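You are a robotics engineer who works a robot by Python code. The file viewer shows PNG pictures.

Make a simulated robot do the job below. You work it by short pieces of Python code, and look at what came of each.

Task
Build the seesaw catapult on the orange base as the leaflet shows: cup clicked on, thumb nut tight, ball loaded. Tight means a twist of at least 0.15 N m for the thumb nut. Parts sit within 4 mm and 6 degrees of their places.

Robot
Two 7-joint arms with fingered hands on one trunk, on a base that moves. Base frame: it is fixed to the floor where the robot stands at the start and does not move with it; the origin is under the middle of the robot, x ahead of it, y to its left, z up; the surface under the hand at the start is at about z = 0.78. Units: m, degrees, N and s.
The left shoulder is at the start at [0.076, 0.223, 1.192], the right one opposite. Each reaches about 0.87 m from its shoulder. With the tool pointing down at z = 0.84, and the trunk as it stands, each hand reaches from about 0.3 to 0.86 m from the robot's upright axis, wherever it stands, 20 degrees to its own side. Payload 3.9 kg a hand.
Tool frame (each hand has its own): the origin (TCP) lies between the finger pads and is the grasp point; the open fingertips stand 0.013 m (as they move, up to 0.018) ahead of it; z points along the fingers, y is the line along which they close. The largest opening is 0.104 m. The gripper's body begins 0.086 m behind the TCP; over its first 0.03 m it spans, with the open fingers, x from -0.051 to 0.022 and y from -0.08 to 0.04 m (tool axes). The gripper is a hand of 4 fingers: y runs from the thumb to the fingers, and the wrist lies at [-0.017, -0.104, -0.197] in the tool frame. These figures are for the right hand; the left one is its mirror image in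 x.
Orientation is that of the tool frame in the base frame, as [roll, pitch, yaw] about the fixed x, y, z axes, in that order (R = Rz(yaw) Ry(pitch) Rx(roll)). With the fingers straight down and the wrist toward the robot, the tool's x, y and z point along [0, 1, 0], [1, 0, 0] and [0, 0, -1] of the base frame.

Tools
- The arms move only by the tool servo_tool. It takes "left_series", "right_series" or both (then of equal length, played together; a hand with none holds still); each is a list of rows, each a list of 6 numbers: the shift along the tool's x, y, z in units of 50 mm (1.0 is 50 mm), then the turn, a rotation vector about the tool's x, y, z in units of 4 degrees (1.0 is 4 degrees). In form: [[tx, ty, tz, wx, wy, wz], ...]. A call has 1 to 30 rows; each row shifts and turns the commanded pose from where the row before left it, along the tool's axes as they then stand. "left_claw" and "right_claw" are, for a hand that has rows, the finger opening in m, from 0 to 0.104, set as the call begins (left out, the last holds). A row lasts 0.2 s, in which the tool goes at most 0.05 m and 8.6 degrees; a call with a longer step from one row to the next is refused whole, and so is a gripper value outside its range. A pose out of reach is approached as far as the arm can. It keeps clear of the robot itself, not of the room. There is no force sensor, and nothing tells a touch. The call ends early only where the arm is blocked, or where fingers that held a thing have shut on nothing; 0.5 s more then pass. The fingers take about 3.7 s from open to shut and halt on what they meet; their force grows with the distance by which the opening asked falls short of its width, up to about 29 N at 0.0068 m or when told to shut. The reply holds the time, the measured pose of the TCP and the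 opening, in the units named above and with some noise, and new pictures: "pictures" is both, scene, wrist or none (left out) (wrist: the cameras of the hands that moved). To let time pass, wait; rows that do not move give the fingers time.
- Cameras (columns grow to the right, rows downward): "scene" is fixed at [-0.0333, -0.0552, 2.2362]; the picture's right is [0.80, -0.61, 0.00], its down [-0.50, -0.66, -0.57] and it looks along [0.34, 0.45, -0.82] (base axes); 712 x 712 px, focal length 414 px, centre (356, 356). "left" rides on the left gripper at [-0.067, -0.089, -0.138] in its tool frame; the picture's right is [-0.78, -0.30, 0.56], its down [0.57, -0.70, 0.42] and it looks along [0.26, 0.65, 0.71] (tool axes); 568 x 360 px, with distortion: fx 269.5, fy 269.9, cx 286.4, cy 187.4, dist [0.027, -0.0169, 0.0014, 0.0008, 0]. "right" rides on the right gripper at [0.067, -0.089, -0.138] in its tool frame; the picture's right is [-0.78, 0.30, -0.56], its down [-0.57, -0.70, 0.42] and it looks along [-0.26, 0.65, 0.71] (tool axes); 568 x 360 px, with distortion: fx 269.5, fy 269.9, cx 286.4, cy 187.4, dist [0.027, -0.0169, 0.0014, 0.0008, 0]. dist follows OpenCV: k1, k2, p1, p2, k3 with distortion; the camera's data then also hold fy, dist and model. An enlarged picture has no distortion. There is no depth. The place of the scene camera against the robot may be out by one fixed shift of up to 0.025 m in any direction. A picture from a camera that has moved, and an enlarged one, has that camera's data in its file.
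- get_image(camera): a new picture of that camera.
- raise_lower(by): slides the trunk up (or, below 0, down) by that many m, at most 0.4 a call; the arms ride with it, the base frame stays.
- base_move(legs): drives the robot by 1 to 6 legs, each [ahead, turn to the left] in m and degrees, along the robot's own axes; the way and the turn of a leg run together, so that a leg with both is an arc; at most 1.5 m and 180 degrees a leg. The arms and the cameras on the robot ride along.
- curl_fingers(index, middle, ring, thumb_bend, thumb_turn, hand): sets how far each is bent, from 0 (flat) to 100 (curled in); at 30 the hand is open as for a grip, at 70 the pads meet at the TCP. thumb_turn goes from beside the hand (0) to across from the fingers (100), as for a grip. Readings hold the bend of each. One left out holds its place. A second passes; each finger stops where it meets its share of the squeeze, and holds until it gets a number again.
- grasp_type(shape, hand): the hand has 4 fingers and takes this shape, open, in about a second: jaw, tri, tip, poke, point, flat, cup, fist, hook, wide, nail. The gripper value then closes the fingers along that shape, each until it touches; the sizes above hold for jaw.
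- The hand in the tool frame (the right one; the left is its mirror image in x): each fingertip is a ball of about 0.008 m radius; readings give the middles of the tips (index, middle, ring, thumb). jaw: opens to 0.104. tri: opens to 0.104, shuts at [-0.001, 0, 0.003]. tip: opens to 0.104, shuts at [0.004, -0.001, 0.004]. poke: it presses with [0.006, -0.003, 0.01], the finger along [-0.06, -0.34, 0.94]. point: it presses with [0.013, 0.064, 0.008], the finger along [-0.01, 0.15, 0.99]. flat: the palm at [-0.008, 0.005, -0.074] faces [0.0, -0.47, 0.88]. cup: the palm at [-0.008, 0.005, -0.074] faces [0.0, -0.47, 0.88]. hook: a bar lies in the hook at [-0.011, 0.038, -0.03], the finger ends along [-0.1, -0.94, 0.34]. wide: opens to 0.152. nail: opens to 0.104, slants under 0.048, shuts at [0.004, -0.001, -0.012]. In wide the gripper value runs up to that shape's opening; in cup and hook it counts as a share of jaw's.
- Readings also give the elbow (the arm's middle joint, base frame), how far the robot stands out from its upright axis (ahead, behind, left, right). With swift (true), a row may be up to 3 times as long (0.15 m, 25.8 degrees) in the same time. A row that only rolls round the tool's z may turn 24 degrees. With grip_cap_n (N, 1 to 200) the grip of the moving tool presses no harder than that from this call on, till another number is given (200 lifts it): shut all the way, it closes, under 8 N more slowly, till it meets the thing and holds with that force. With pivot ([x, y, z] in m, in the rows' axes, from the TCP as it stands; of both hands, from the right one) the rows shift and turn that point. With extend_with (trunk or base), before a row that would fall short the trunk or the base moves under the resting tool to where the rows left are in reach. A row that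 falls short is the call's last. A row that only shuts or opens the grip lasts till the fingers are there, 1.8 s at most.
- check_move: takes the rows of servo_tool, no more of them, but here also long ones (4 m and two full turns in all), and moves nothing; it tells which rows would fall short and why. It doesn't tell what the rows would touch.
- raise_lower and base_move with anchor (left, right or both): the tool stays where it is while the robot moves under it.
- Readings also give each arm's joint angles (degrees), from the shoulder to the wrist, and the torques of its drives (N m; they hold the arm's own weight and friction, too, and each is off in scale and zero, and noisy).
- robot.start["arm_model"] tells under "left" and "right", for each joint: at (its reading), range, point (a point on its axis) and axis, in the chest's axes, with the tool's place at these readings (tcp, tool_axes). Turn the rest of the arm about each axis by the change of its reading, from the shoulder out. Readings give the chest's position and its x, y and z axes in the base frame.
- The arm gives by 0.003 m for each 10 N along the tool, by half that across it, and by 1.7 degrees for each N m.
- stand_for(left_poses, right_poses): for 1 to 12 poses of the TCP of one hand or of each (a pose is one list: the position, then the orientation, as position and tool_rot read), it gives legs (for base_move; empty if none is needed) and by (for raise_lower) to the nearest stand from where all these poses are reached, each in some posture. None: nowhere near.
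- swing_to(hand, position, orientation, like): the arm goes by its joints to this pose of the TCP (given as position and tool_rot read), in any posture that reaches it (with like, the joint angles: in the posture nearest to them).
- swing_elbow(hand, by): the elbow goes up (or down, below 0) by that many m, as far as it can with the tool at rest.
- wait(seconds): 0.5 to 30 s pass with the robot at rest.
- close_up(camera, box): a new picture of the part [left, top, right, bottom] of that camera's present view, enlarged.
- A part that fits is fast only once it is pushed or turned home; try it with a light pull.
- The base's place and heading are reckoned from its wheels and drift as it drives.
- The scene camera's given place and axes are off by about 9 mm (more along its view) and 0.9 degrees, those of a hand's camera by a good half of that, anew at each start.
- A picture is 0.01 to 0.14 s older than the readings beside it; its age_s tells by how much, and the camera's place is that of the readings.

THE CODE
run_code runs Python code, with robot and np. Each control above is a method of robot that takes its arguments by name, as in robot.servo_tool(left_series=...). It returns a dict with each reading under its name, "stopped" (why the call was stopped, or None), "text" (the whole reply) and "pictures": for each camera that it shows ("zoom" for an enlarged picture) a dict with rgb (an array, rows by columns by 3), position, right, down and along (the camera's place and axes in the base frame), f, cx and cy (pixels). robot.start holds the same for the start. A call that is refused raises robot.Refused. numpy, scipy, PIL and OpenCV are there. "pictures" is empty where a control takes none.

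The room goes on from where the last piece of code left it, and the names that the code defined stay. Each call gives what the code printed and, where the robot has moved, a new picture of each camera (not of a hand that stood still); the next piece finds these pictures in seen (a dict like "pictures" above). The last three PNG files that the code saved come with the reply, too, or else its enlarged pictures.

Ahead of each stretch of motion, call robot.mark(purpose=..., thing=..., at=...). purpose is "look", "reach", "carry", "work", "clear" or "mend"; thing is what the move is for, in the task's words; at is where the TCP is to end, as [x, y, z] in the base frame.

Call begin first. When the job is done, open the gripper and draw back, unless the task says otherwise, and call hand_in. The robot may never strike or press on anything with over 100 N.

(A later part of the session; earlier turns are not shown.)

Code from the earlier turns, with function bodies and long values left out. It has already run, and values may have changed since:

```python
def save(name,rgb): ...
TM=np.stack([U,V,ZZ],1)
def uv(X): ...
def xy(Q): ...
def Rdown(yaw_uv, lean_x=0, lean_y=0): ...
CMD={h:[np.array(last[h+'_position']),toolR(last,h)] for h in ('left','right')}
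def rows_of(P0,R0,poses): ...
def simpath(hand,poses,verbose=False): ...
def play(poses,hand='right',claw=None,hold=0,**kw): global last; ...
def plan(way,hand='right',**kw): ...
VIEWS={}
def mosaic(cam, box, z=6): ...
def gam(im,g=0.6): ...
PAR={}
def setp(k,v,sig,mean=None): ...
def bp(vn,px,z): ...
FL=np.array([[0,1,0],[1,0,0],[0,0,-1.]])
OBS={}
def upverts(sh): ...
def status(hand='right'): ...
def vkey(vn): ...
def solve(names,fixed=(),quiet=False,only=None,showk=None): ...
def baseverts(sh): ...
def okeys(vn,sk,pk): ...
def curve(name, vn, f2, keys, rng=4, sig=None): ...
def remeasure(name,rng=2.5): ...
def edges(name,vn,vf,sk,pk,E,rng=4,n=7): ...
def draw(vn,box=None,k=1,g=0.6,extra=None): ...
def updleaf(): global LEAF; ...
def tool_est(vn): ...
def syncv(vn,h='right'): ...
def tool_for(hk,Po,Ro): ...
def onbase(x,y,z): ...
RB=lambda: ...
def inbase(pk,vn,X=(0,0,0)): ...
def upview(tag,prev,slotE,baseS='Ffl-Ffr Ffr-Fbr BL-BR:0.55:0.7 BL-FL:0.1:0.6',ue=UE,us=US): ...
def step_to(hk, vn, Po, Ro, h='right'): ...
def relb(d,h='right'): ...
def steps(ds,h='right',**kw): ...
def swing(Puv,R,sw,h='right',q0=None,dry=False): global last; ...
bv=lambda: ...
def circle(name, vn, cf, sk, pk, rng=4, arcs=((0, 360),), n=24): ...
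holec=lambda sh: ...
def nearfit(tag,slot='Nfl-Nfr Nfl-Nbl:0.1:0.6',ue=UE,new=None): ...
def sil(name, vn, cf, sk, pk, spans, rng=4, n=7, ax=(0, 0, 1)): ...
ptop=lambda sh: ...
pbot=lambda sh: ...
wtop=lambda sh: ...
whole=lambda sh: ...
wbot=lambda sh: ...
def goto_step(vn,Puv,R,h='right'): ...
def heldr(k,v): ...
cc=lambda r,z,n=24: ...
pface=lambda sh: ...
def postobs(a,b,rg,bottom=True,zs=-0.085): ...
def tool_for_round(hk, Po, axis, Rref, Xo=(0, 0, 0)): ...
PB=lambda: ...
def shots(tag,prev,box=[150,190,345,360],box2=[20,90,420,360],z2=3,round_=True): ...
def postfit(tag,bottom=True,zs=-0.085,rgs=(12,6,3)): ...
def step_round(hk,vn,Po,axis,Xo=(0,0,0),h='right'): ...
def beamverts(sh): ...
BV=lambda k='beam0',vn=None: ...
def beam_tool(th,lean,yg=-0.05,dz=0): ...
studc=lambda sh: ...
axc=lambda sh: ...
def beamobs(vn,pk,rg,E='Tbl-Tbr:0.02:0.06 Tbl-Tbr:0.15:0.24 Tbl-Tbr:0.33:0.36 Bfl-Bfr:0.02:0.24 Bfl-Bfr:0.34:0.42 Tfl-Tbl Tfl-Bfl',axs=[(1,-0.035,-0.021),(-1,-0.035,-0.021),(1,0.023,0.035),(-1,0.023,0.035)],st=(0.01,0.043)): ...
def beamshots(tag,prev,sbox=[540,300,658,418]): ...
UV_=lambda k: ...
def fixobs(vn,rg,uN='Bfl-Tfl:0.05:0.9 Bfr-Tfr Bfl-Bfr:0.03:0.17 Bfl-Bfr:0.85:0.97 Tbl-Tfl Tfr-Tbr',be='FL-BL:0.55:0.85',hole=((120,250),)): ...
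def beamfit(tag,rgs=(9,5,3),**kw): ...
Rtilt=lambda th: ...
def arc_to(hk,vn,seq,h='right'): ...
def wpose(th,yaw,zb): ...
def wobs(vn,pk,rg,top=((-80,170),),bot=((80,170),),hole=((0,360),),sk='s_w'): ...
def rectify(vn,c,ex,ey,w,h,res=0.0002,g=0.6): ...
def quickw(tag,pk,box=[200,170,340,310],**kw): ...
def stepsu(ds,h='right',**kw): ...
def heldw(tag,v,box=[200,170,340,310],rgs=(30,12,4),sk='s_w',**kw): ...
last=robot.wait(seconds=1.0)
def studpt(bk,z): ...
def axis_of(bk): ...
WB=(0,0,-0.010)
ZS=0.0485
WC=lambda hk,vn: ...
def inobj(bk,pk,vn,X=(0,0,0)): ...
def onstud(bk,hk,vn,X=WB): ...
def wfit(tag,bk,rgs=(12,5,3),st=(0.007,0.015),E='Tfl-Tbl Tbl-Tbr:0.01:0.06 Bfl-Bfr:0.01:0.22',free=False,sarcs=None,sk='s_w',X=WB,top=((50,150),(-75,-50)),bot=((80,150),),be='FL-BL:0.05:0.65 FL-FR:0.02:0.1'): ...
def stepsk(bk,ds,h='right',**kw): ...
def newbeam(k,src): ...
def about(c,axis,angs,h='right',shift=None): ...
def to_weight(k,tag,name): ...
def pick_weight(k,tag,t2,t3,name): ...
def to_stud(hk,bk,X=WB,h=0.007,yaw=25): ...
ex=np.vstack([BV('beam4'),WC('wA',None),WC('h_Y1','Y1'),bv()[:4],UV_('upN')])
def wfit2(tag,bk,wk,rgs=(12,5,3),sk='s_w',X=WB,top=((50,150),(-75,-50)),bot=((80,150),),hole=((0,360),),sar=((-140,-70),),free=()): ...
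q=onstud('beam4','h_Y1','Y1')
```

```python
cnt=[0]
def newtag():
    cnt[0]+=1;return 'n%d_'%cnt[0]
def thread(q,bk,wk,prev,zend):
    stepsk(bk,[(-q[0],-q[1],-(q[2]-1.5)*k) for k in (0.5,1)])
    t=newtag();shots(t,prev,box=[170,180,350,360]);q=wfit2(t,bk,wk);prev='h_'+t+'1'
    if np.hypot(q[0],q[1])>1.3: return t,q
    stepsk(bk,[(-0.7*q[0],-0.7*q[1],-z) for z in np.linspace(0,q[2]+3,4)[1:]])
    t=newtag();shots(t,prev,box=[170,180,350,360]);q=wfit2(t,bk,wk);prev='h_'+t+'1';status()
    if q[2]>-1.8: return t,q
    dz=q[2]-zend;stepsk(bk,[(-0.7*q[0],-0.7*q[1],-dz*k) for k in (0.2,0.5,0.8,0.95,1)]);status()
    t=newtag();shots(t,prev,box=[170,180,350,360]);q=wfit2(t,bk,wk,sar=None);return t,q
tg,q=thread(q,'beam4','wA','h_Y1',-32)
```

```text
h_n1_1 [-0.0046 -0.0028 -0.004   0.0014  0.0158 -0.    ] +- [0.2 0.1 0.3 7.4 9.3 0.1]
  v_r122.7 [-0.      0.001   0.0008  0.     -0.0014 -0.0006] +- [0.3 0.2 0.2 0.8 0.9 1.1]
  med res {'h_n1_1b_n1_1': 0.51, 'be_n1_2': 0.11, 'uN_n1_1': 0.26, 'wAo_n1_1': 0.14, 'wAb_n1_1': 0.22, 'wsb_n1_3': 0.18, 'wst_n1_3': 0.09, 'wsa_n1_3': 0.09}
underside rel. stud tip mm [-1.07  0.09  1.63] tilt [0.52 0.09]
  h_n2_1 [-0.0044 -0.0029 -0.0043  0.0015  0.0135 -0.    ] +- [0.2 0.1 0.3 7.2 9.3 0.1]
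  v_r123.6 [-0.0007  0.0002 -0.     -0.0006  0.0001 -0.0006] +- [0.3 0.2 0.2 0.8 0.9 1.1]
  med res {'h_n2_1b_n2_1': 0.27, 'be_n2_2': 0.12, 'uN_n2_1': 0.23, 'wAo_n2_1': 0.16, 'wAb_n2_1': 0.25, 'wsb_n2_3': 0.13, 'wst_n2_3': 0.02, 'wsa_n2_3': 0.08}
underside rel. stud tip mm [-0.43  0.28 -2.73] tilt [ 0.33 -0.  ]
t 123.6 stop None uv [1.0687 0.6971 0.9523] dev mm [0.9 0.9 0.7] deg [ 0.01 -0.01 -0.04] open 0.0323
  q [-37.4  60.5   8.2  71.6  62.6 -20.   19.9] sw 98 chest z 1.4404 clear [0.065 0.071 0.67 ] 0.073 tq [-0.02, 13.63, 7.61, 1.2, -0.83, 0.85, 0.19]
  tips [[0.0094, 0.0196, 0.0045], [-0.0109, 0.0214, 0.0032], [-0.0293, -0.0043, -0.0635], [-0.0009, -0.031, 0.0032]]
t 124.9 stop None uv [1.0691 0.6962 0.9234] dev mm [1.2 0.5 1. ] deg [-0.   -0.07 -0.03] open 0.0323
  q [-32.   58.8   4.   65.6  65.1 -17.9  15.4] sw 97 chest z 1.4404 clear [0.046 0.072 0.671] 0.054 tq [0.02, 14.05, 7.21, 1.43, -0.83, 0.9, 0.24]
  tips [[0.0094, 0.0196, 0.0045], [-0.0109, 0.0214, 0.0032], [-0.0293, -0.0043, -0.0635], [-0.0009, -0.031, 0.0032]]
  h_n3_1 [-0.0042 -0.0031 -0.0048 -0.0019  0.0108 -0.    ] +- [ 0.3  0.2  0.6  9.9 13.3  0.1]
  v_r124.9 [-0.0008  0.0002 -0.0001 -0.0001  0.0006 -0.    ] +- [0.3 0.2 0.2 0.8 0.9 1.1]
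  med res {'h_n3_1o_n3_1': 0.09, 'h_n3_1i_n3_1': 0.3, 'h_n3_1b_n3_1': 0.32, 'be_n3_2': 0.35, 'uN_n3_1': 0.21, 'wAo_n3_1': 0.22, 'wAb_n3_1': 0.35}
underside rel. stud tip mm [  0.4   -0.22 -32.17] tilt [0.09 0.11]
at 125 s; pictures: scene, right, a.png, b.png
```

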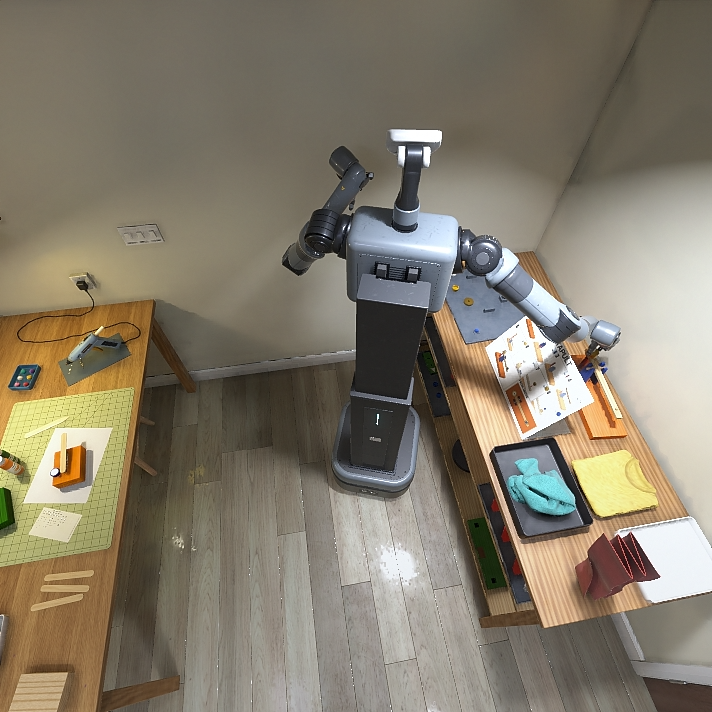

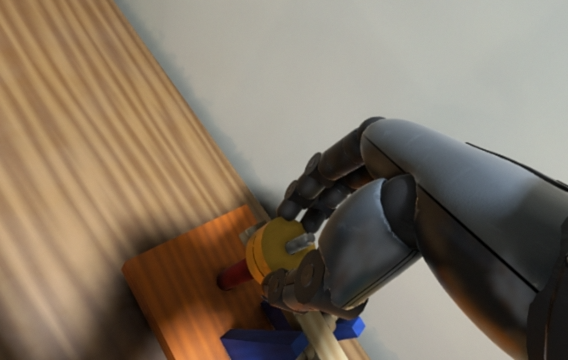

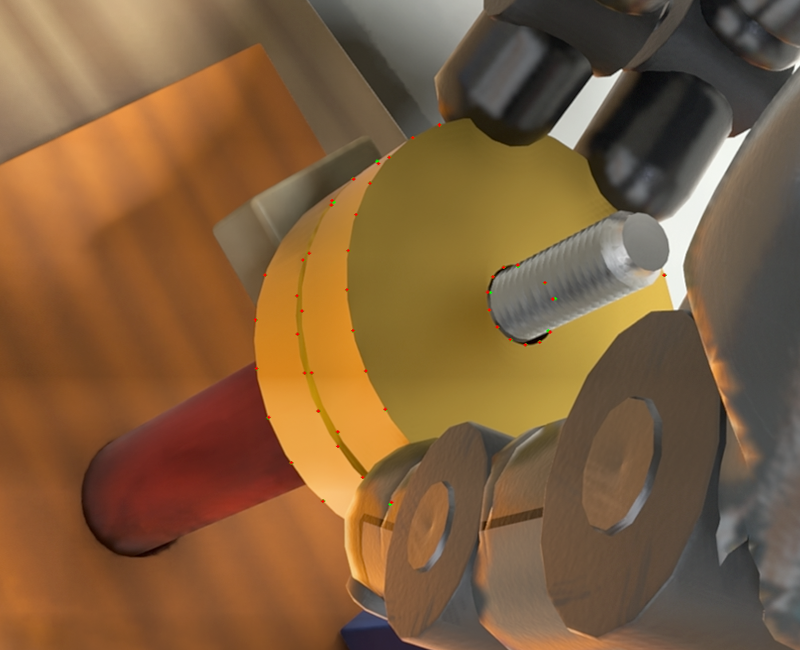

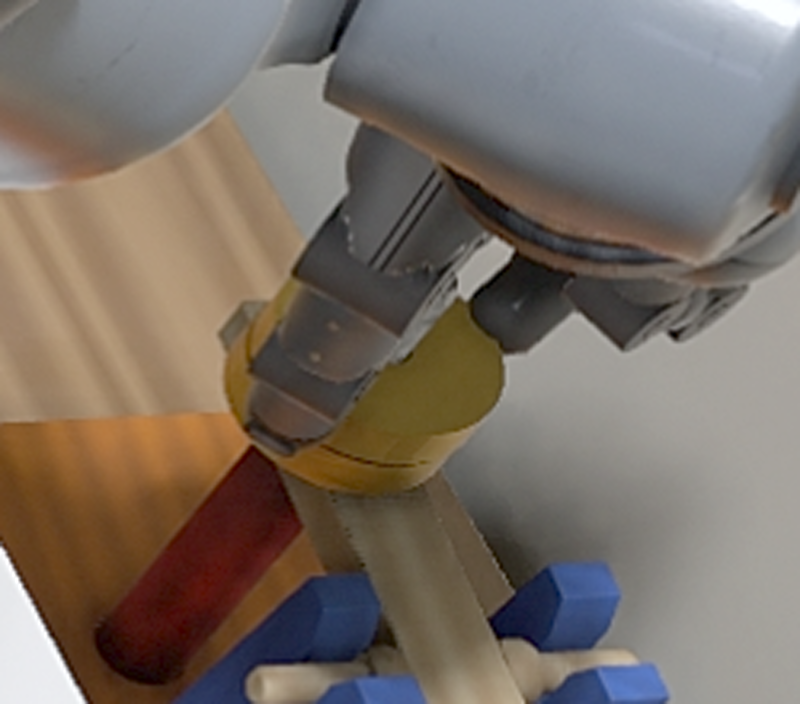

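```python
def drop_obs(prefixes):
    for n in [n for n,o in OBS.items() if any(o['v'].startswith(p) for p in prefixes)]: OBS.pop(n)
drop_obs(['n1_','n2_','n3_'])
def after_release(name,bk,bprev,wk,ztop,rise):
    robot.mark(purpose='clear',thing=name,at=list(xy([1.068,0.694,0.975])))
    stepsu([(0,0,z) for z in [-0.4,-0.4,-0.4]+[rise*k for k in (0.05,0.25,0.6,1)]],claw=0.058);status()
    t=newtag();shots(t,None,box=[170,180,350,360]);a,b,c=t+'1',t+'3',t+'2'
    setp(bk,PAR[bprev],[.001,.0008,.0002,.002,.002,.015]);setp(wk,np.r_[studpt(bprev,ztop),PAR['wA'][3:]],[.001,.001,.0003,.003,.003,1e-4])
    for rg in (14,6,3):
        N=['be_'+c];edges(N[-1],c,baseverts,'s_base','base','FL-BL:0.05:0.9 FL-FR:0.02:0.25 BL-BR:0.01:0.08',min(rg,8))
        N+=wobs(a,wk,rg,top=((0,190),),bot=None,hole=None)
        if rg<10:
            N+=['bme_'+b,'bms_'+a,'uN_'+a,'bme_'+a];edges(N[-4],b,beamverts,'s_beam',bk,'Tbl-Tbr:0.5:0.97 Bfl-Bfr:0.5:0.97',3);sil(N[-3],a,studc,'s_beam',bk,[(1,ztop+0.003,0.044),(-1,ztop+0.003,0.044)],rg)
            edges(N[-2],a,upverts,'s_up','upN','Bfl-Bbl Bbl-Tbl Tbl-Ibl',rg);edges(N[-1],a,beamverts,'s_beam',bk,'Bfl-Bbl Bfl-Bfr:0.005:0.025',rg,n=5)
            N.append('tip_'+a);circle(N[-1],a,lambda sh:((0,sh[4],sh[5]),0.003),'s_beam',bk,4,n=12)
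        solve(N,only=[bk,wk,vkey(a)],quiet=rg>3)
    print(inbase(bk,None),inbase(bk,None,(0,0.0618,0.0485))[0]);save('c.png',draw(a,[150,200,850,750],g=0.8))
after_release('second weight','beam5','beam4','wB',0.0262,50)
setp('w1',np.r_[bp('V2',(540.5,249),0.7918),0,0,0],[.004,.004,.0005,.001,.001,1e-4]);print(PAR['w1'])
to_weight('w1','Z1','third weight')
```

```text
t 127.6 stop None uv [1.0649 0.6951 0.9733] dev mm [-3.  -0.6  0.9] deg [-0.01 -0.13 -0.01] open 0.0567
  q [-42.7  62.2  10.9  76.6  61.  -20.6  24.3] sw 100 chest z 1.44 clear [0.077 0.076 0.672] 0.085 tq [-0.86, 12.81, 7.68, 0.98, -0.64, 0.7, 0.15]
  tips [[0.0104, 0.037, 0.004], [-0.0109, 0.036, 0.0046], [-0.0302, -0.0071, -0.0539], [-0.0008, -0.0391, 0.0017]]
  beam5 [ 1.0585  0.6306  0.8928 -0.0058  0.0034 -0.1091] +- [0.1 0.1 0.2 1.6 1.7 1.3]
  v_r127.6 [-0.0002  0.     -0.0003 -0.0008 -0.0001 -0.0003] +- [0.3 0.4 0.3 1.1 1.  1.2]
  wB [1.0652 0.6916 0.9184 0.0015 0.0063 0.    ] +- [0.2 0.2 0.3 3.  2.8 0.1]
  med res {'be_n4_2': 0.26, 'wBo_n4_1': 0.15, 'bme_n4_3': 0.06, 'bms_n4_1': 0.25, 'uN_n4_1': 0.31, 'bme_n4_1': 0.2, 'tip_n4_1': 0.68}
(array([-1.36,  0.74, 84.46]), array([-0.32,  0.16, -0.16])) [ -1.06  62.81 132.62]
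[0.7412 1.1164 0.7918 0.     0.     0.    ]
sim: n 18 min clear [0.08  0.076 0.25  0.089] err 0.0001 q [  2.  21. -30.  69. -22. -53.  90.] sw 32
t 131.6 stop None uv [0.7408 1.1171 0.8214] dev mm [-1.4 -1.3 -0.4] deg [-0.04  0.18  0.14] open 0.0567
  q [  1.6  20.4 -28.3  68.2 -22.9 -52.1  89.7] sw 31 chest z 1.4403 clear [0.205 0.399 0.251] 0.218 tq [8.45, 3.78, 2.43, 7.18, -1.05, 0.07, 0.13]
  tips [[0.0104, 0.037, 0.004], [-0.0109, 0.036, 0.0046], [-0.0302, -0.0071, -0.0539], [-0.0008, -0.0391, 0.0017]]
  v_r131.6 [ 0.0001 -0.     -0.0003 -0.      0.0001 -0.    ] +- [0.7 0.7 0.5 1.5 1.4 1.5]
  w1 [ 0.7394  1.1172  0.792   0.     -0.      0.    ] +- [0.8 0.7 0.4 1.  1.  0.1]
  med res {'w1o_Z1': 0.15, 'w1i_Z1': 0.22, 'w1b_Z1': 0.53}
tcp-obj [ 1.4 -0.2 29.1]
at 132 s; pictures: scene, right, c.png, a.png
```

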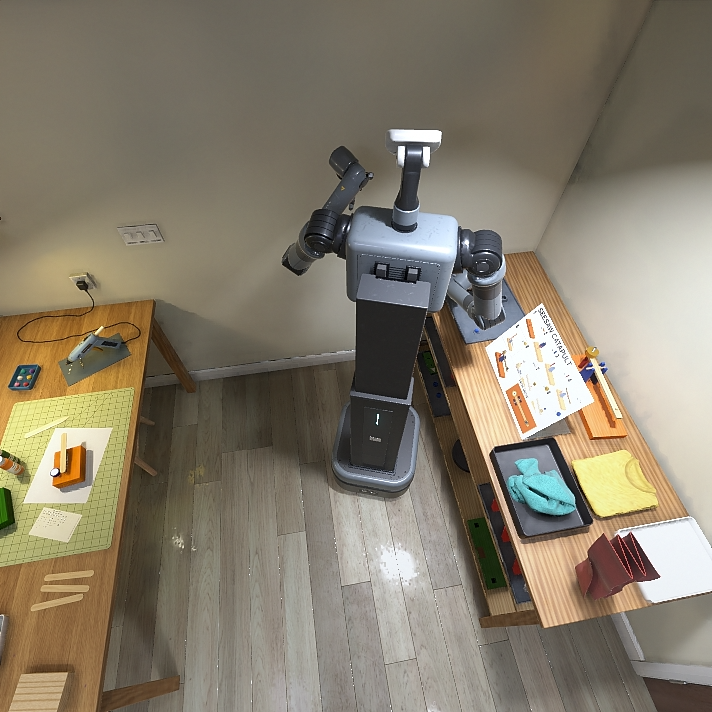

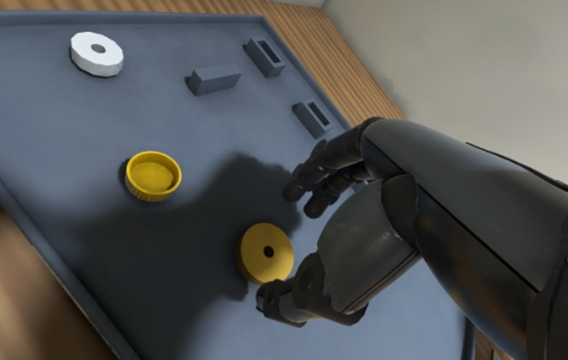

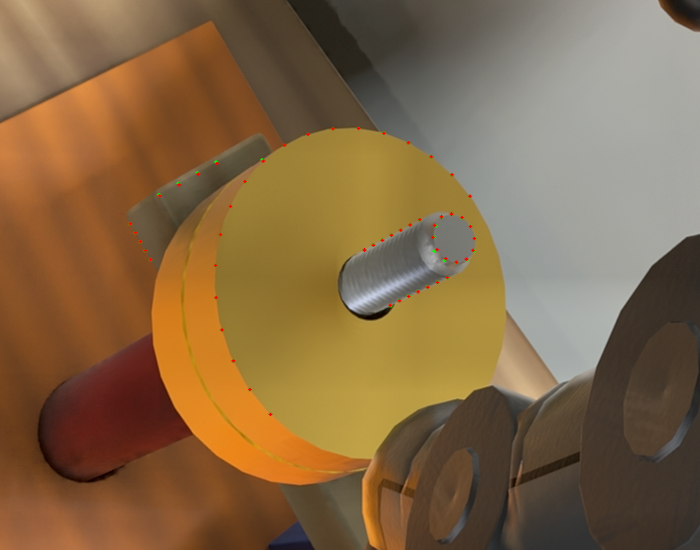

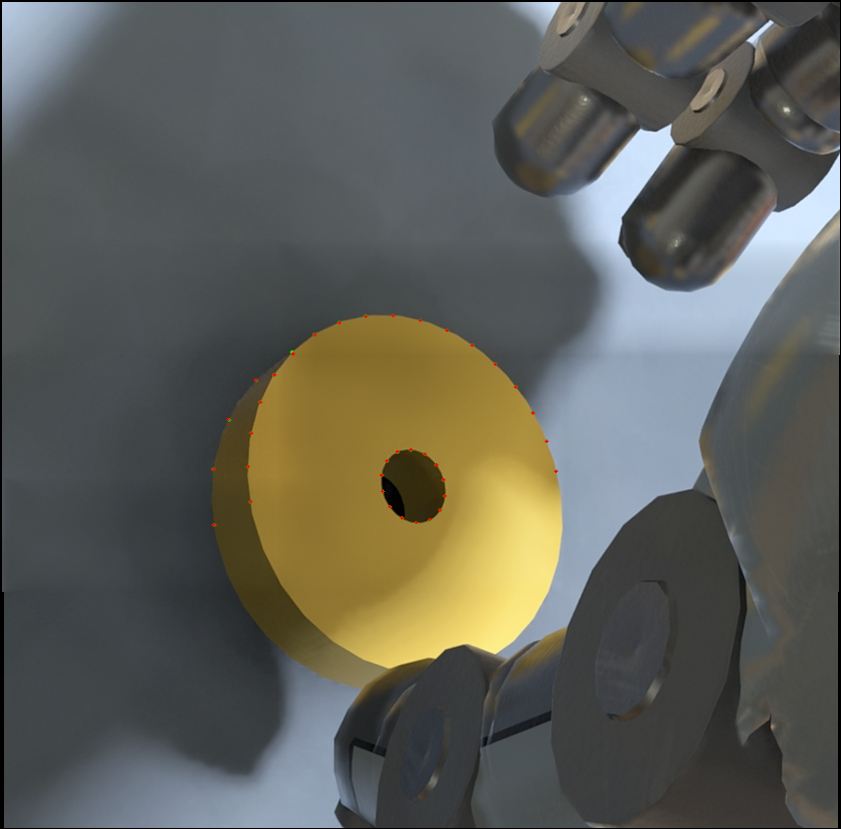

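```python
VIEWS['Z4']=mosaic('right',[105,146,199,206]);VIEWS['Z6']=mosaic('right',[50,24,144,84])
pick_weight('w1','Z1','Za','Zb','third weight')
VIEWS['Zb4']=mosaic('right',[100,148,194,208]);VIEWS['Zb6']=mosaic('right',[48,34,142,94])
if PAR['h_Zb'][2]>-0.0065 and last['right_opening']>0.028:
    to_stud('h_Zb','beam5',h=0.006,yaw=27)
    t=newtag();shots(t,'h_Zb',box=[170,180,350,360]);q=wfit2(t,'beam5','wB')
save('c.png',np.vstack([np.hstack([VIEWS[k]['rgb'][:355,:560] for k in ks]) for ks in (('Z4','Z6'),('V4','X5'))]))
```

```text
t 132.5 stop None uv [0.7417 1.1197 0.7962] dev mm [ 0.7 -0.6  1.6] deg [0.13 0.27 0.04] open 0.0567
  q [  4.3  18.6 -29.1  59.9 -25.1 -47.9  93.2] sw 30 chest z 1.4404 clear [0.203 0.399 0.249] 0.213 tq [9.39, 3.01, 2.2, 6.34, -0.96, 0.04, 0.27]
  tips [[0.0104, 0.037, 0.004], [-0.0109, 0.036, 0.0046], [-0.0302, -0.0071, -0.0539], [-0.0008, -0.0391, 0.0017]]
  h_Za [-0.003  -0.0019 -0.0046 -0.0073  0.0151  0.    ] +- [ 0.3  0.2  0.4  8.9 10.4  0.1]
  med res {'h_Zao_Za': 0.12, 'h_Zai_Za': 0.23, 'h_Zab_Za': 0.34}
obj [[0.7398 1.1167 0.7916]]
t 135.9 stop None uv [0.7437 1.12   0.837 ] dev mm [-0.4 -0.3  2.3] deg [0.02 0.27 0.16] open 0.0336
  q [  1.3  21.6 -28.2  71.9 -21.  -54.6  87.9] sw 32 chest z 1.4413 clear [0.212 0.397 0.246] 0.226 tq [8.74, 4.23, 2.86, 7.81, -1.28, 0.04, 0.15]
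  tips [[0.0091, 0.0231, 0.004], [-0.0109, 0.0226, 0.0043], [-0.0302, -0.0033, -0.0638], [0.0002, -0.0287, 0.002]]
  h_Zb [-0.002  -0.002  -0.0052 -0.0324  0.0016 -0.    ] +- [ 0.3  0.2  0.5 10.2 13.6  0.1]
  med res {'h_Zbo_Zb': 0.1, 'h_Zbi_Zb': 0.13, 'h_Zbb_Zb': 0.35}
obj [[0.7428 1.1175 0.8318]]
sim: n 19 min clear [0.078 0.073 0.248 0.084] err 0.0003 q [-41.  65.   7.  73.  76. -18.  12.] sw 106
t 140.1 stop None uv [1.0672 0.6964 0.9628] dev mm [0.8 1.5 0.6] deg [-0.04  0.1   0.14] open 0.0335
  q [-39.8  64.3   7.9  72.4  75.4 -18.8  11.7] sw 104 chest z 1.4413 clear [0.081 0.072 0.676] 0.092 tq [-0.2, 13.28, 7.56, 0.8, -0.8, 0.81, 0.21]
  tips [[0.0091, 0.0231, 0.004], [-0.0109, 0.0226, 0.0043], [-0.0302, -0.0033, -0.0638], [0.0002, -0.0287, 0.002]]
  h_n5_1 [-0.0021 -0.0019 -0.005  -0.0298  0.0015 -0.    ] +- [0.2 0.1 0.3 7.3 9.7 0.1]
  v_r140.1 [-0.0006 -0.0004 -0.0009 -0.0008 -0.0008 -0.0006] +- [0.3 0.2 0.2 0.8 0.9 1.1]
  med res {'h_n5_1b_n5_1': 0.36, 'be_n5_2': 0.28, 'uN_n5_1': 0.23, 'wBo_n5_1': 0.06, 'wBb_n5_1': 1.36, 'wsb_n5_3': 0.27, 'wst_n5_3': 0.08, 'wsa_n5_3': 1.35}
underside rel. stud tip mm [0.1  0.97 6.05] tilt [ 0.05 -0.2 ]
at 140 s; pictures: scene, right, a.png, b.png, c.png
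```

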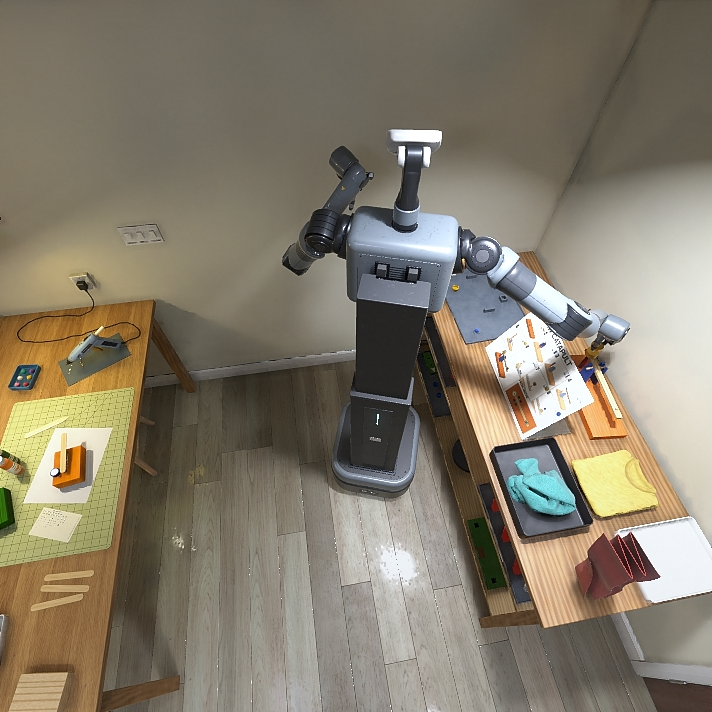

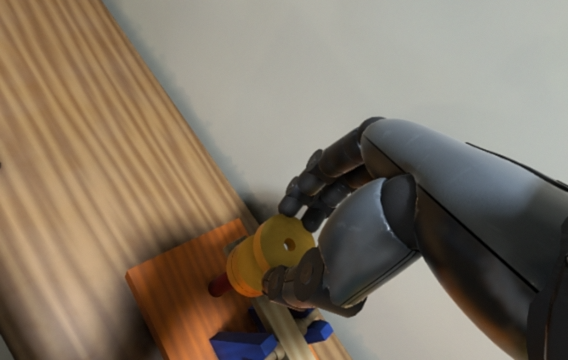

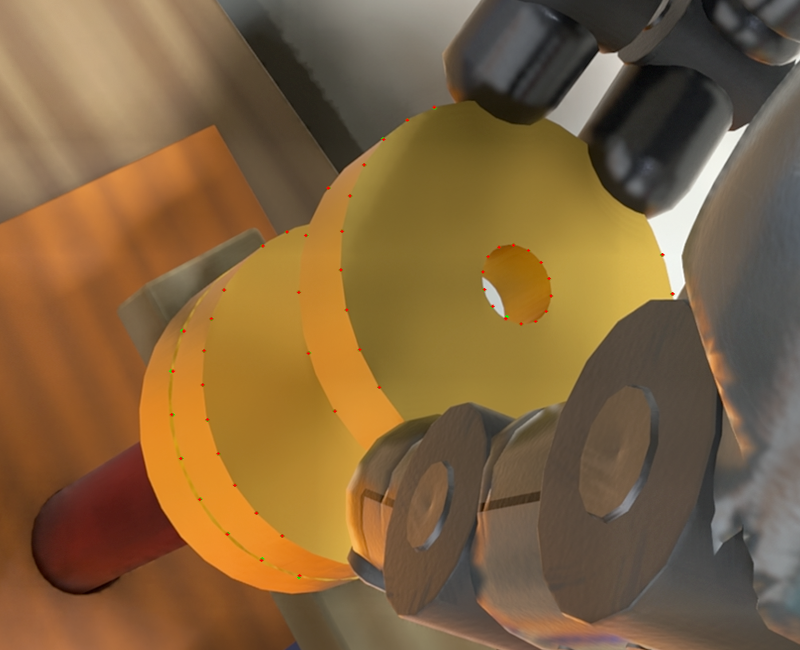

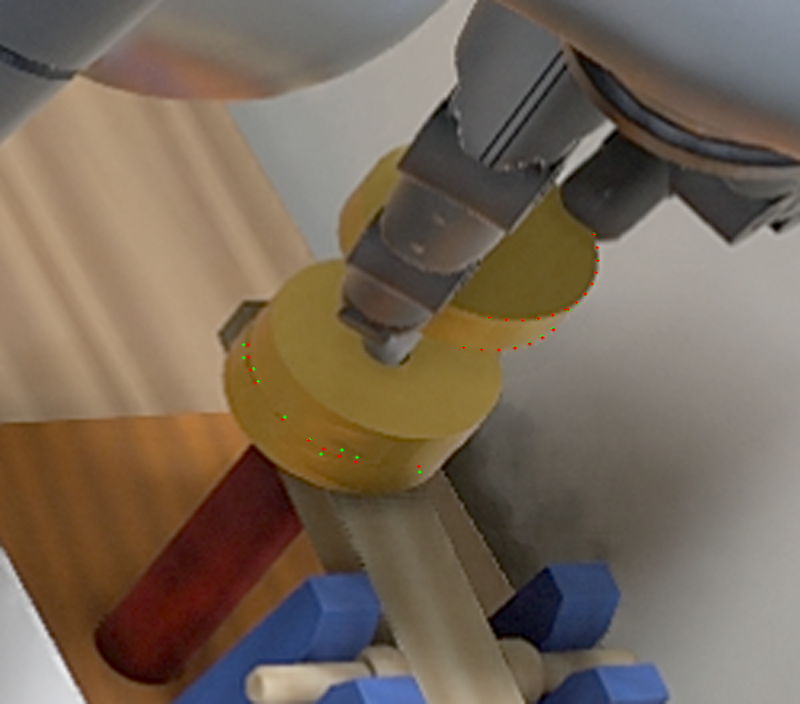

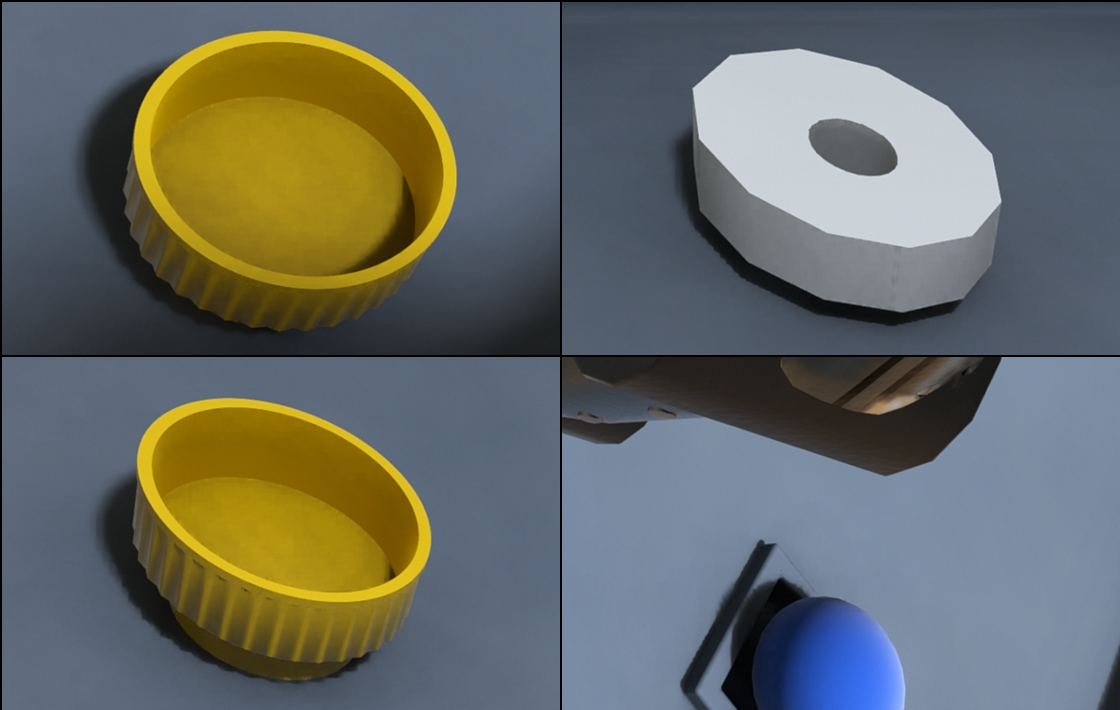

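```python
print(q, t)
status('right')
```

```text
[0.0958 0.9701 6.0461] n5_
t 140.1 stop None uv [1.0672 0.6964 0.9628] dev mm [0.8 1.5 0.6] deg [-0.04  0.1   0.14] open 0.0335
  q [-39.8  64.3   7.9  72.4  75.4 -18.8  11.7] sw 104 chest z 1.4413 clear [0.081 0.072 0.676] 0.092 tq [-0.2, 13.28, 7.56, 0.8, -0.8, 0.81, 0.21]
  tips [[0.0091, 0.0231, 0.004], [-0.0109, 0.0226, 0.0043], [-0.0302, -0.0033, -0.0638], [0.0002, -0.0287, 0.002]]
at 140 s; pictures: none, as the robot has not moved
```

```python
tg,q=thread(q,'beam5','wB','h_n5_1',-22)
print(tg,q)
```

```text
h_n6_1 [-0.0024 -0.0017 -0.0045 -0.033   0.0088 -0.    ] +- [0.2 0.1 0.3 7.5 9.9 0.1]
  v_r140.8 [-0.0006  0.0014  0.0014  0.002  -0.0009 -0.0001] +- [0.3 0.2 0.2 0.8 0.9 1.1]
  med res {'h_n6_1b_n6_1': 0.38, 'be_n6_2': 0.39, 'uN_n6_1': 0.2, 'wBo_n6_1': 0.26, 'wBb_n6_1': 0.81, 'wsb_n6_3': 0.52, 'wst_n6_3': 0.1, 'wsa_n6_3': 1.29}
underside rel. stud tip mm [-0.6  -0.75  3.25] tilt [0.32 0.2 ]
  h_n7_1 [-0.0022 -0.0018 -0.0048 -0.0301  0.0044 -0.    ] +- [0.2 0.1 0.3 7.3 9.6 0.1]
  v_r141.9 [-0.0008 -0.0002  0.0005  0.0007 -0.0006 -0.0008] +- [0.3 0.2 0.2 0.8 0.9 1.1]
  med res {'h_n7_1b_n7_1': 0.5, 'be_n7_2': 0.43, 'uN_n7_1': 0.14, 'wBo_n7_1': 0.36, 'wBb_n7_1': 0.65, 'wsb_n7_3': 0.13, 'wst_n7_3': 0.07, 'wsa_n7_3': 1.12}
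underside rel. stud tip mm [-0.58 -0.29 -3.79] tilt [ 0.18 -0.04]
t 141.9 stop None uv [1.0668 0.6948 0.9514] dev mm [0.1 0.4 0.1] deg [ 0.02 -0.02  0.14] open 0.0335
  q [-38.1  63.5   6.7  70.6  76.2 -18.4   9.9] sw 104 chest z 1.4413 clear [0.075 0.072 0.678] 0.086 tq [-0.75, 14.43, 7.74, 0.84, -0.6, 0.83, 0.14]
  tips [[0.0091, 0.0231, 0.004], [-0.0109, 0.0226, 0.0043], [-0.0302, -0.0033, -0.0638], [0.0002, -0.0287, 0.002]]
t 143.1 stop None uv [1.0666 0.6946 0.9342] dev mm [-0.4  0.2  1. ] deg [0.09 0.12 0.12] open 0.0324
  q [-34.4  62.    4.6  67.   77.9 -18.    6.3] sw 103 chest z 1.4413 clear [0.065 0.072 0.675] 0.076 tq [0.0, 15.01, 7.15, 1.41, -0.71, 0.92, 0.26]
  tips [[0.0086, 0.024, 0.0045], [-0.0109, 0.0226, 0.0043], [-0.0302, -0.0033, -0.0638], [0.0003, -0.0288, 0.0029]]
  h_n8_1 [-0.0029 -0.0009 -0.0032 -0.0247  0.0167 -0.    ] +- [ 0.4  0.2  0.6 10.3 14.4  0.1]
  v_r143.1 [-0.0002  0.      0.0002  0.0011 -0.0011 -0.0009] +- [0.3 0.3 0.3 0.9 1.  1.1]
  med res {'h_n8_1o_n8_1': 0.35, 'h_n8_1i_n8_1': 1.1, 'h_n8_1b_n8_1': 0.24, 'be_n8_2': 0.43, 'uN_n8_1': 0.2, 'wBo_n8_1': 1.03, 'wBb_n8_1': 0.3}
underside rel. stud tip mm [ -1.27   0.38 -19.75] tilt [ 1.05 -0.02]
n8_ [ -1.2719   0.3768 -19.7517]
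at 143 s; pictures: scene, right, a.png, b.png
```

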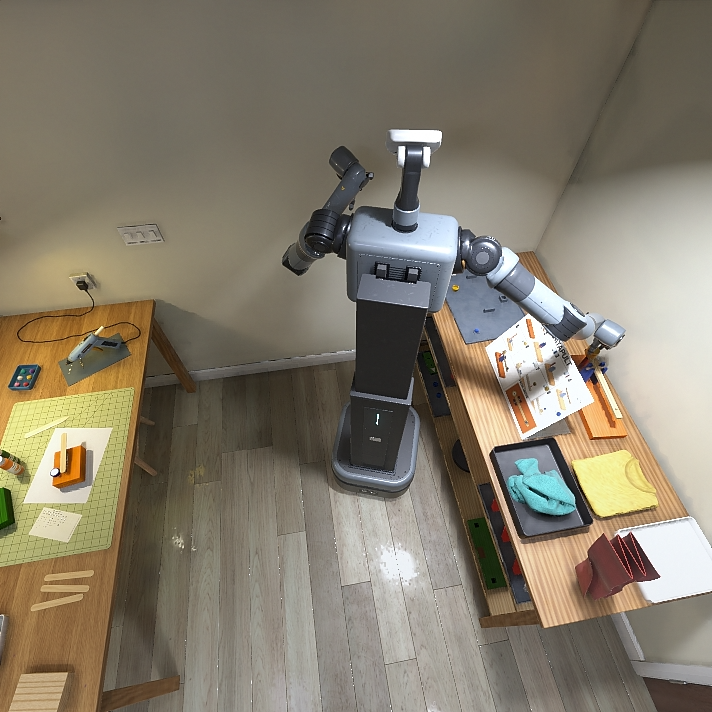

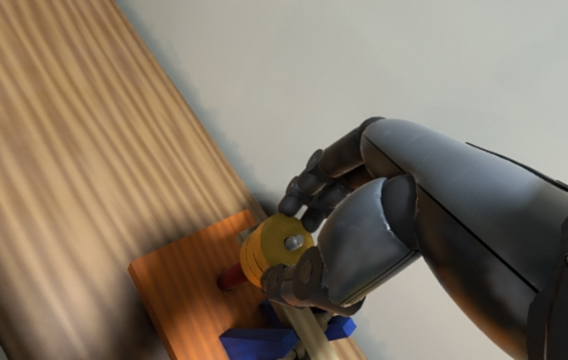

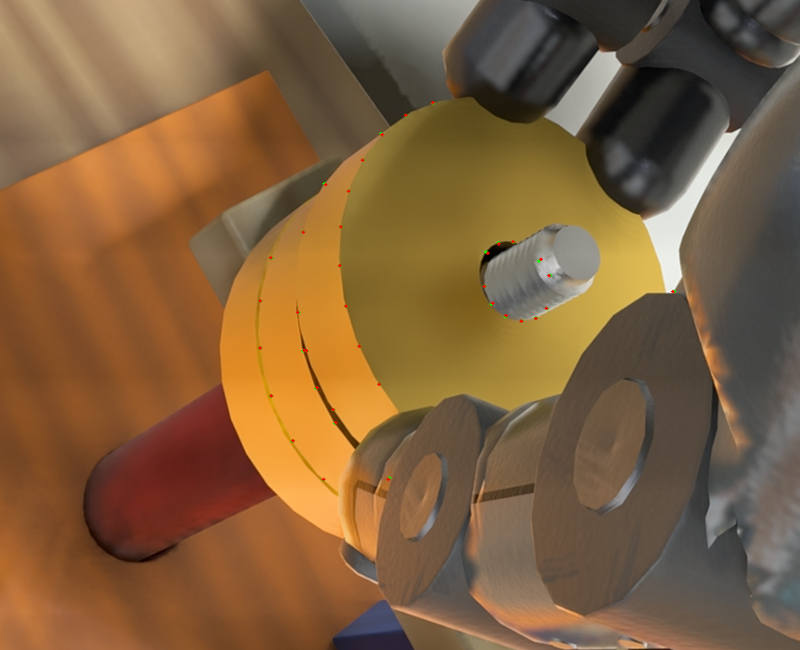

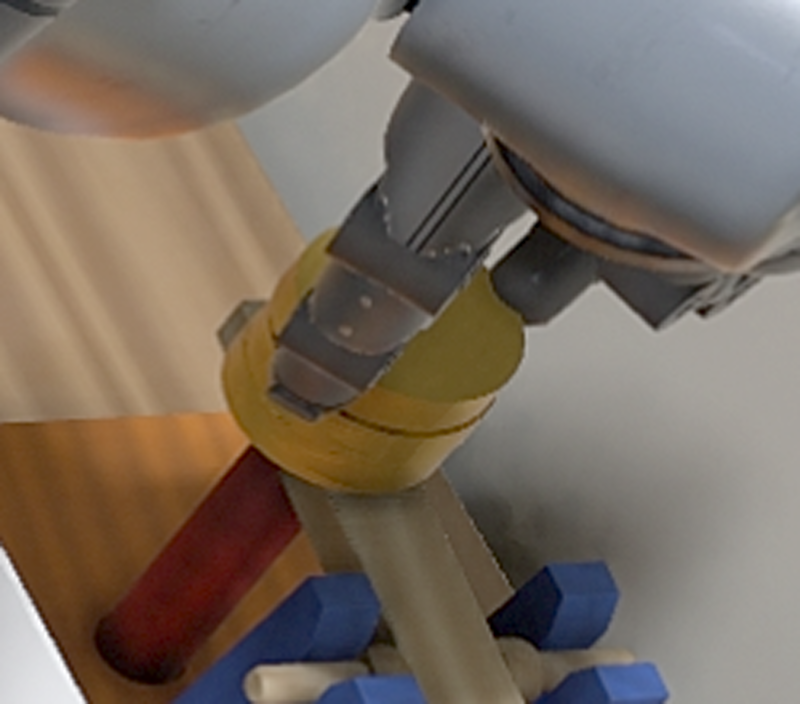

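```python
drop_obs(['n5_','n6_','n7_','n8_'])
after_release('third weight','beam6','beam5','wC',0.0362,45)
```

```text
t 146.1 stop None uv [1.0666 0.6954 0.9794] dev mm [-0.4  1.   1.2] deg [-0.06  0.03  0.18] open 0.0584
  q [-43.9  66.5   9.6  75.5  75.2 -18.5  15. ] sw 107 chest z 1.4412 clear [0.094 0.072 0.68 ] 0.105 tq [-0.78, 12.72, 7.32, 0.17, -0.6, 0.7, 0.14]
  tips [[0.0107, 0.0358, 0.003], [-0.0101, 0.0358, 0.005], [-0.0297, -0.0071, -0.0546], [-0.0006, -0.038, 0.0032]]
  beam6 [ 1.0584  0.6306  0.8929 -0.004   0.0036 -0.1078] +- [0.1 0.2 0.2 1.7 1.7 1.4]
  v_r146.1 [-0.0002 -0.0006 -0.0001 -0.0014  0.0001 -0.0005] +- [0.3 0.4 0.3 1.1 1.  1.2]
  wC [1.0651 0.6928 0.9286 0.0015 0.0065 0.    ] +- [0.2 0.2 0.3 3.  2.8 0.1]
  med res {'be_n9_2': 0.26, 'wCo_n9_1': 0.13, 'bme_n9_3': 0.05, 'bms_n9_1': 0.31, 'uN_n9_1': 0.18, 'bme_n9_1': 0.2, 'tip_n9_1': 0.55}
(array([-1.45,  0.8 , 84.5 ]), array([-0.22,  0.18, -0.08])) [ -1.21  62.78 132.76]
at 146 s; pictures: scene, right, c.png
```

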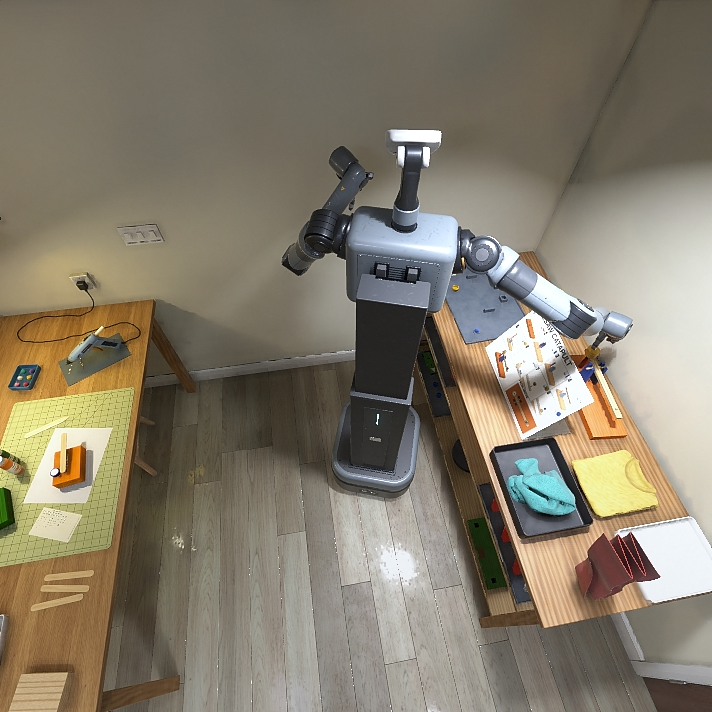

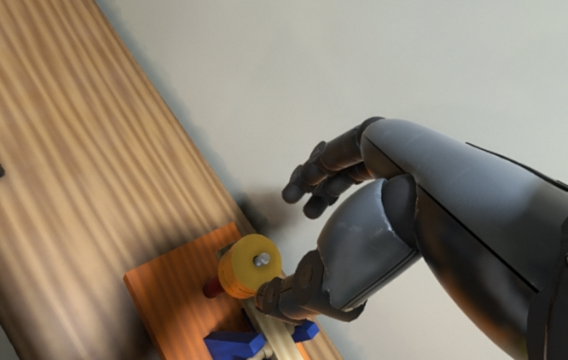

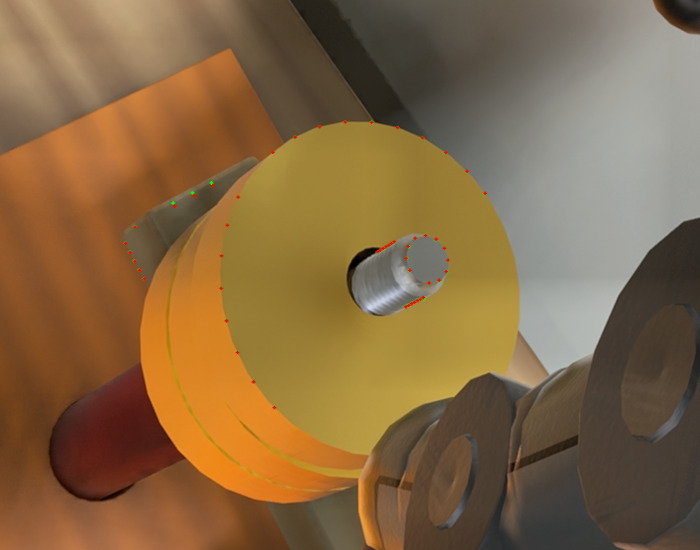

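```python
print([k for k in VIEWS])
r=robot.close_up(camera='scene',box=[478,315,602,439])
r=robot.close_up(camera='scene',box=[430,250,530,350])
```

```text
['a1', 'a2', 'a3', 'A0', 'B0', 'K1', 'K2', 'K3', 'F0', 'BH0', 'BR0', 'M4', 'M1', 'M2', 'M3', 'b1', 'b2', 'c1', 'd1', 'd2', 'e1', 'e2', 'e3', 'f1', 'f3', 'g1', 'g3', 'h1', 'h3', 'i1', 'i3', 'j1', 'k1', 'l1', 'l2', 'm1', 'n1', 'n3', 'n2', 'o1', 'o3', 'o2', 'p1', 'p3', 'p2', 'q1', 'q3', 'q2', 'r1', 'r2', 'r3', 's1', 's2', 't1', 't3', 't2', 'u1', 'u3', 'u2', 'v1', 'v3', 'v2', 'w1', 'w3', 'w2', 'x1', 'x3', 'x2', 'y1', 'y3', 'y2', 'y4', 'y5', 'z1', 'z2', 'A1', 'A4', 'A3', 'B1', 'B4', 'B3', 'C1', 'C4', 'C3', 'D1', 'D4', 'D3', 'E1', 'E4', 'E3', 'F1', 'F3', 'F5', 'G1', 'H1', 'I1', 'J1', 'L1', 'L3', 'N1', 'O1', 'P1', 'P3', 'P2', 'Q1', 'Q3', 'Q2', 'R1', 'R3', 'R2', 'S1', 'S3', 'S2', 'T1', 'T3', 'T2', 'U1', 'U3', 'U2', 'V1', 'V2', 'V4', 'V5', 'V6', 'W1', 'X1', 'X4', 'X5', 'X6', 'Y1', 'Y3', 'Y2', 'n1_1', 'n1_3', 'n1_2', 'n2_1', 'n2_3', 'n2_2', 'n3_1', 'n3_3', 'n3_2', 'n4_1', 'n4_3', 'n4_2', 'Z1', 'Z4', 'Z6', 'Za', 'Zb', 'Zb4', 'Zb6', 'n5_1', 'n5_3', 'n5_2', 'n6_1', 'n6_3', 'n6_2', 'n7_1', 'n7_3', 'n7_2', 'n8_1', 'n8_3', 'n8_2', 'n9_1', 'n9_3', 'n9_2']
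at 146 s; pictures: 1128_zoom.png, 1129_zoom.png
```

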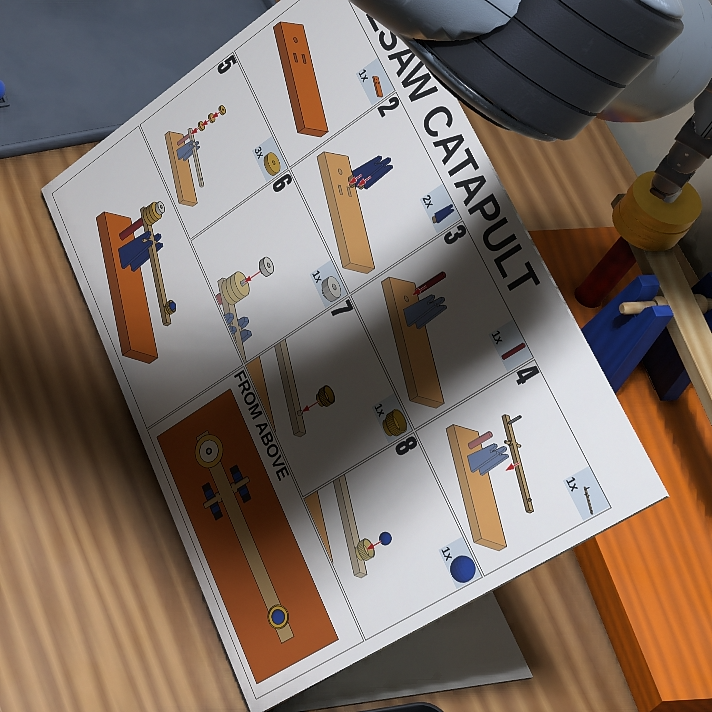

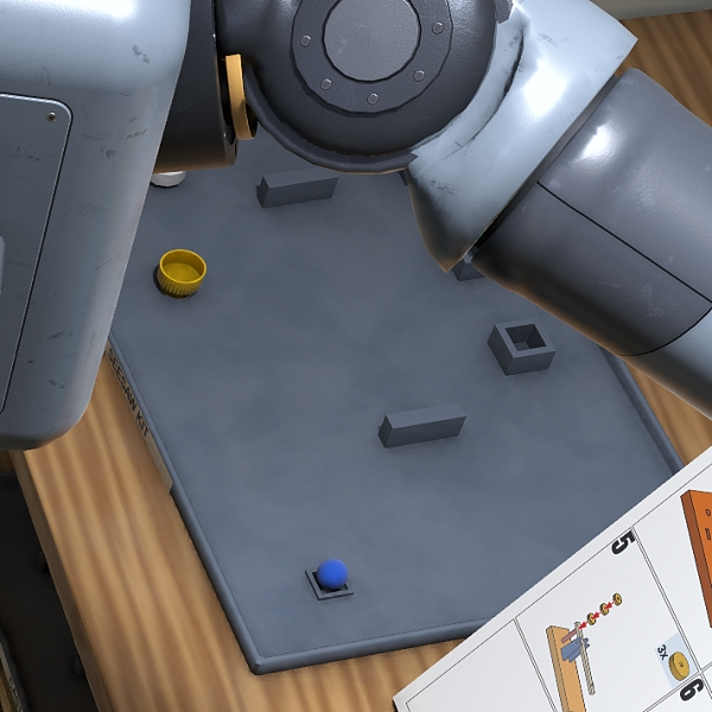

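```python
for n in ['Z6','Zb6','X6','V6','Z4','Zb4']: print(n, VIEWS[n]['rgb'].shape)
def hcat(L):
    h=max(a.shape[0] for a in L);return np.hstack([np.pad(a,((0,h-a.shape[0]),(0,0),(0,0))) for a in L])
save('a.png',hcat([gam(VIEWS['Z6']['rgb'],0.8),gam(VIEWS['Zb6']['rgb'],0.8)]))
save('b.png',hcat([gam(VIEWS['X6']['rgb'],0.8),gam(VIEWS['V6']['rgb'],0.8)]))
save('c.png',hcat([gam(VIEWS['Z4']['rgb'],0.8),gam(VIEWS['Zb4']['rgb'],0.8)]))
```

```text
Z6 (357, 568, 3)
Zb6 (357, 568, 3)
X6 (357, 568, 3)
V6 (357, 568, 3)
Z4 (357, 568, 3)
Zb4 (357, 568, 3)
at 146 s; pictures: a.png, b.png, c.png
```

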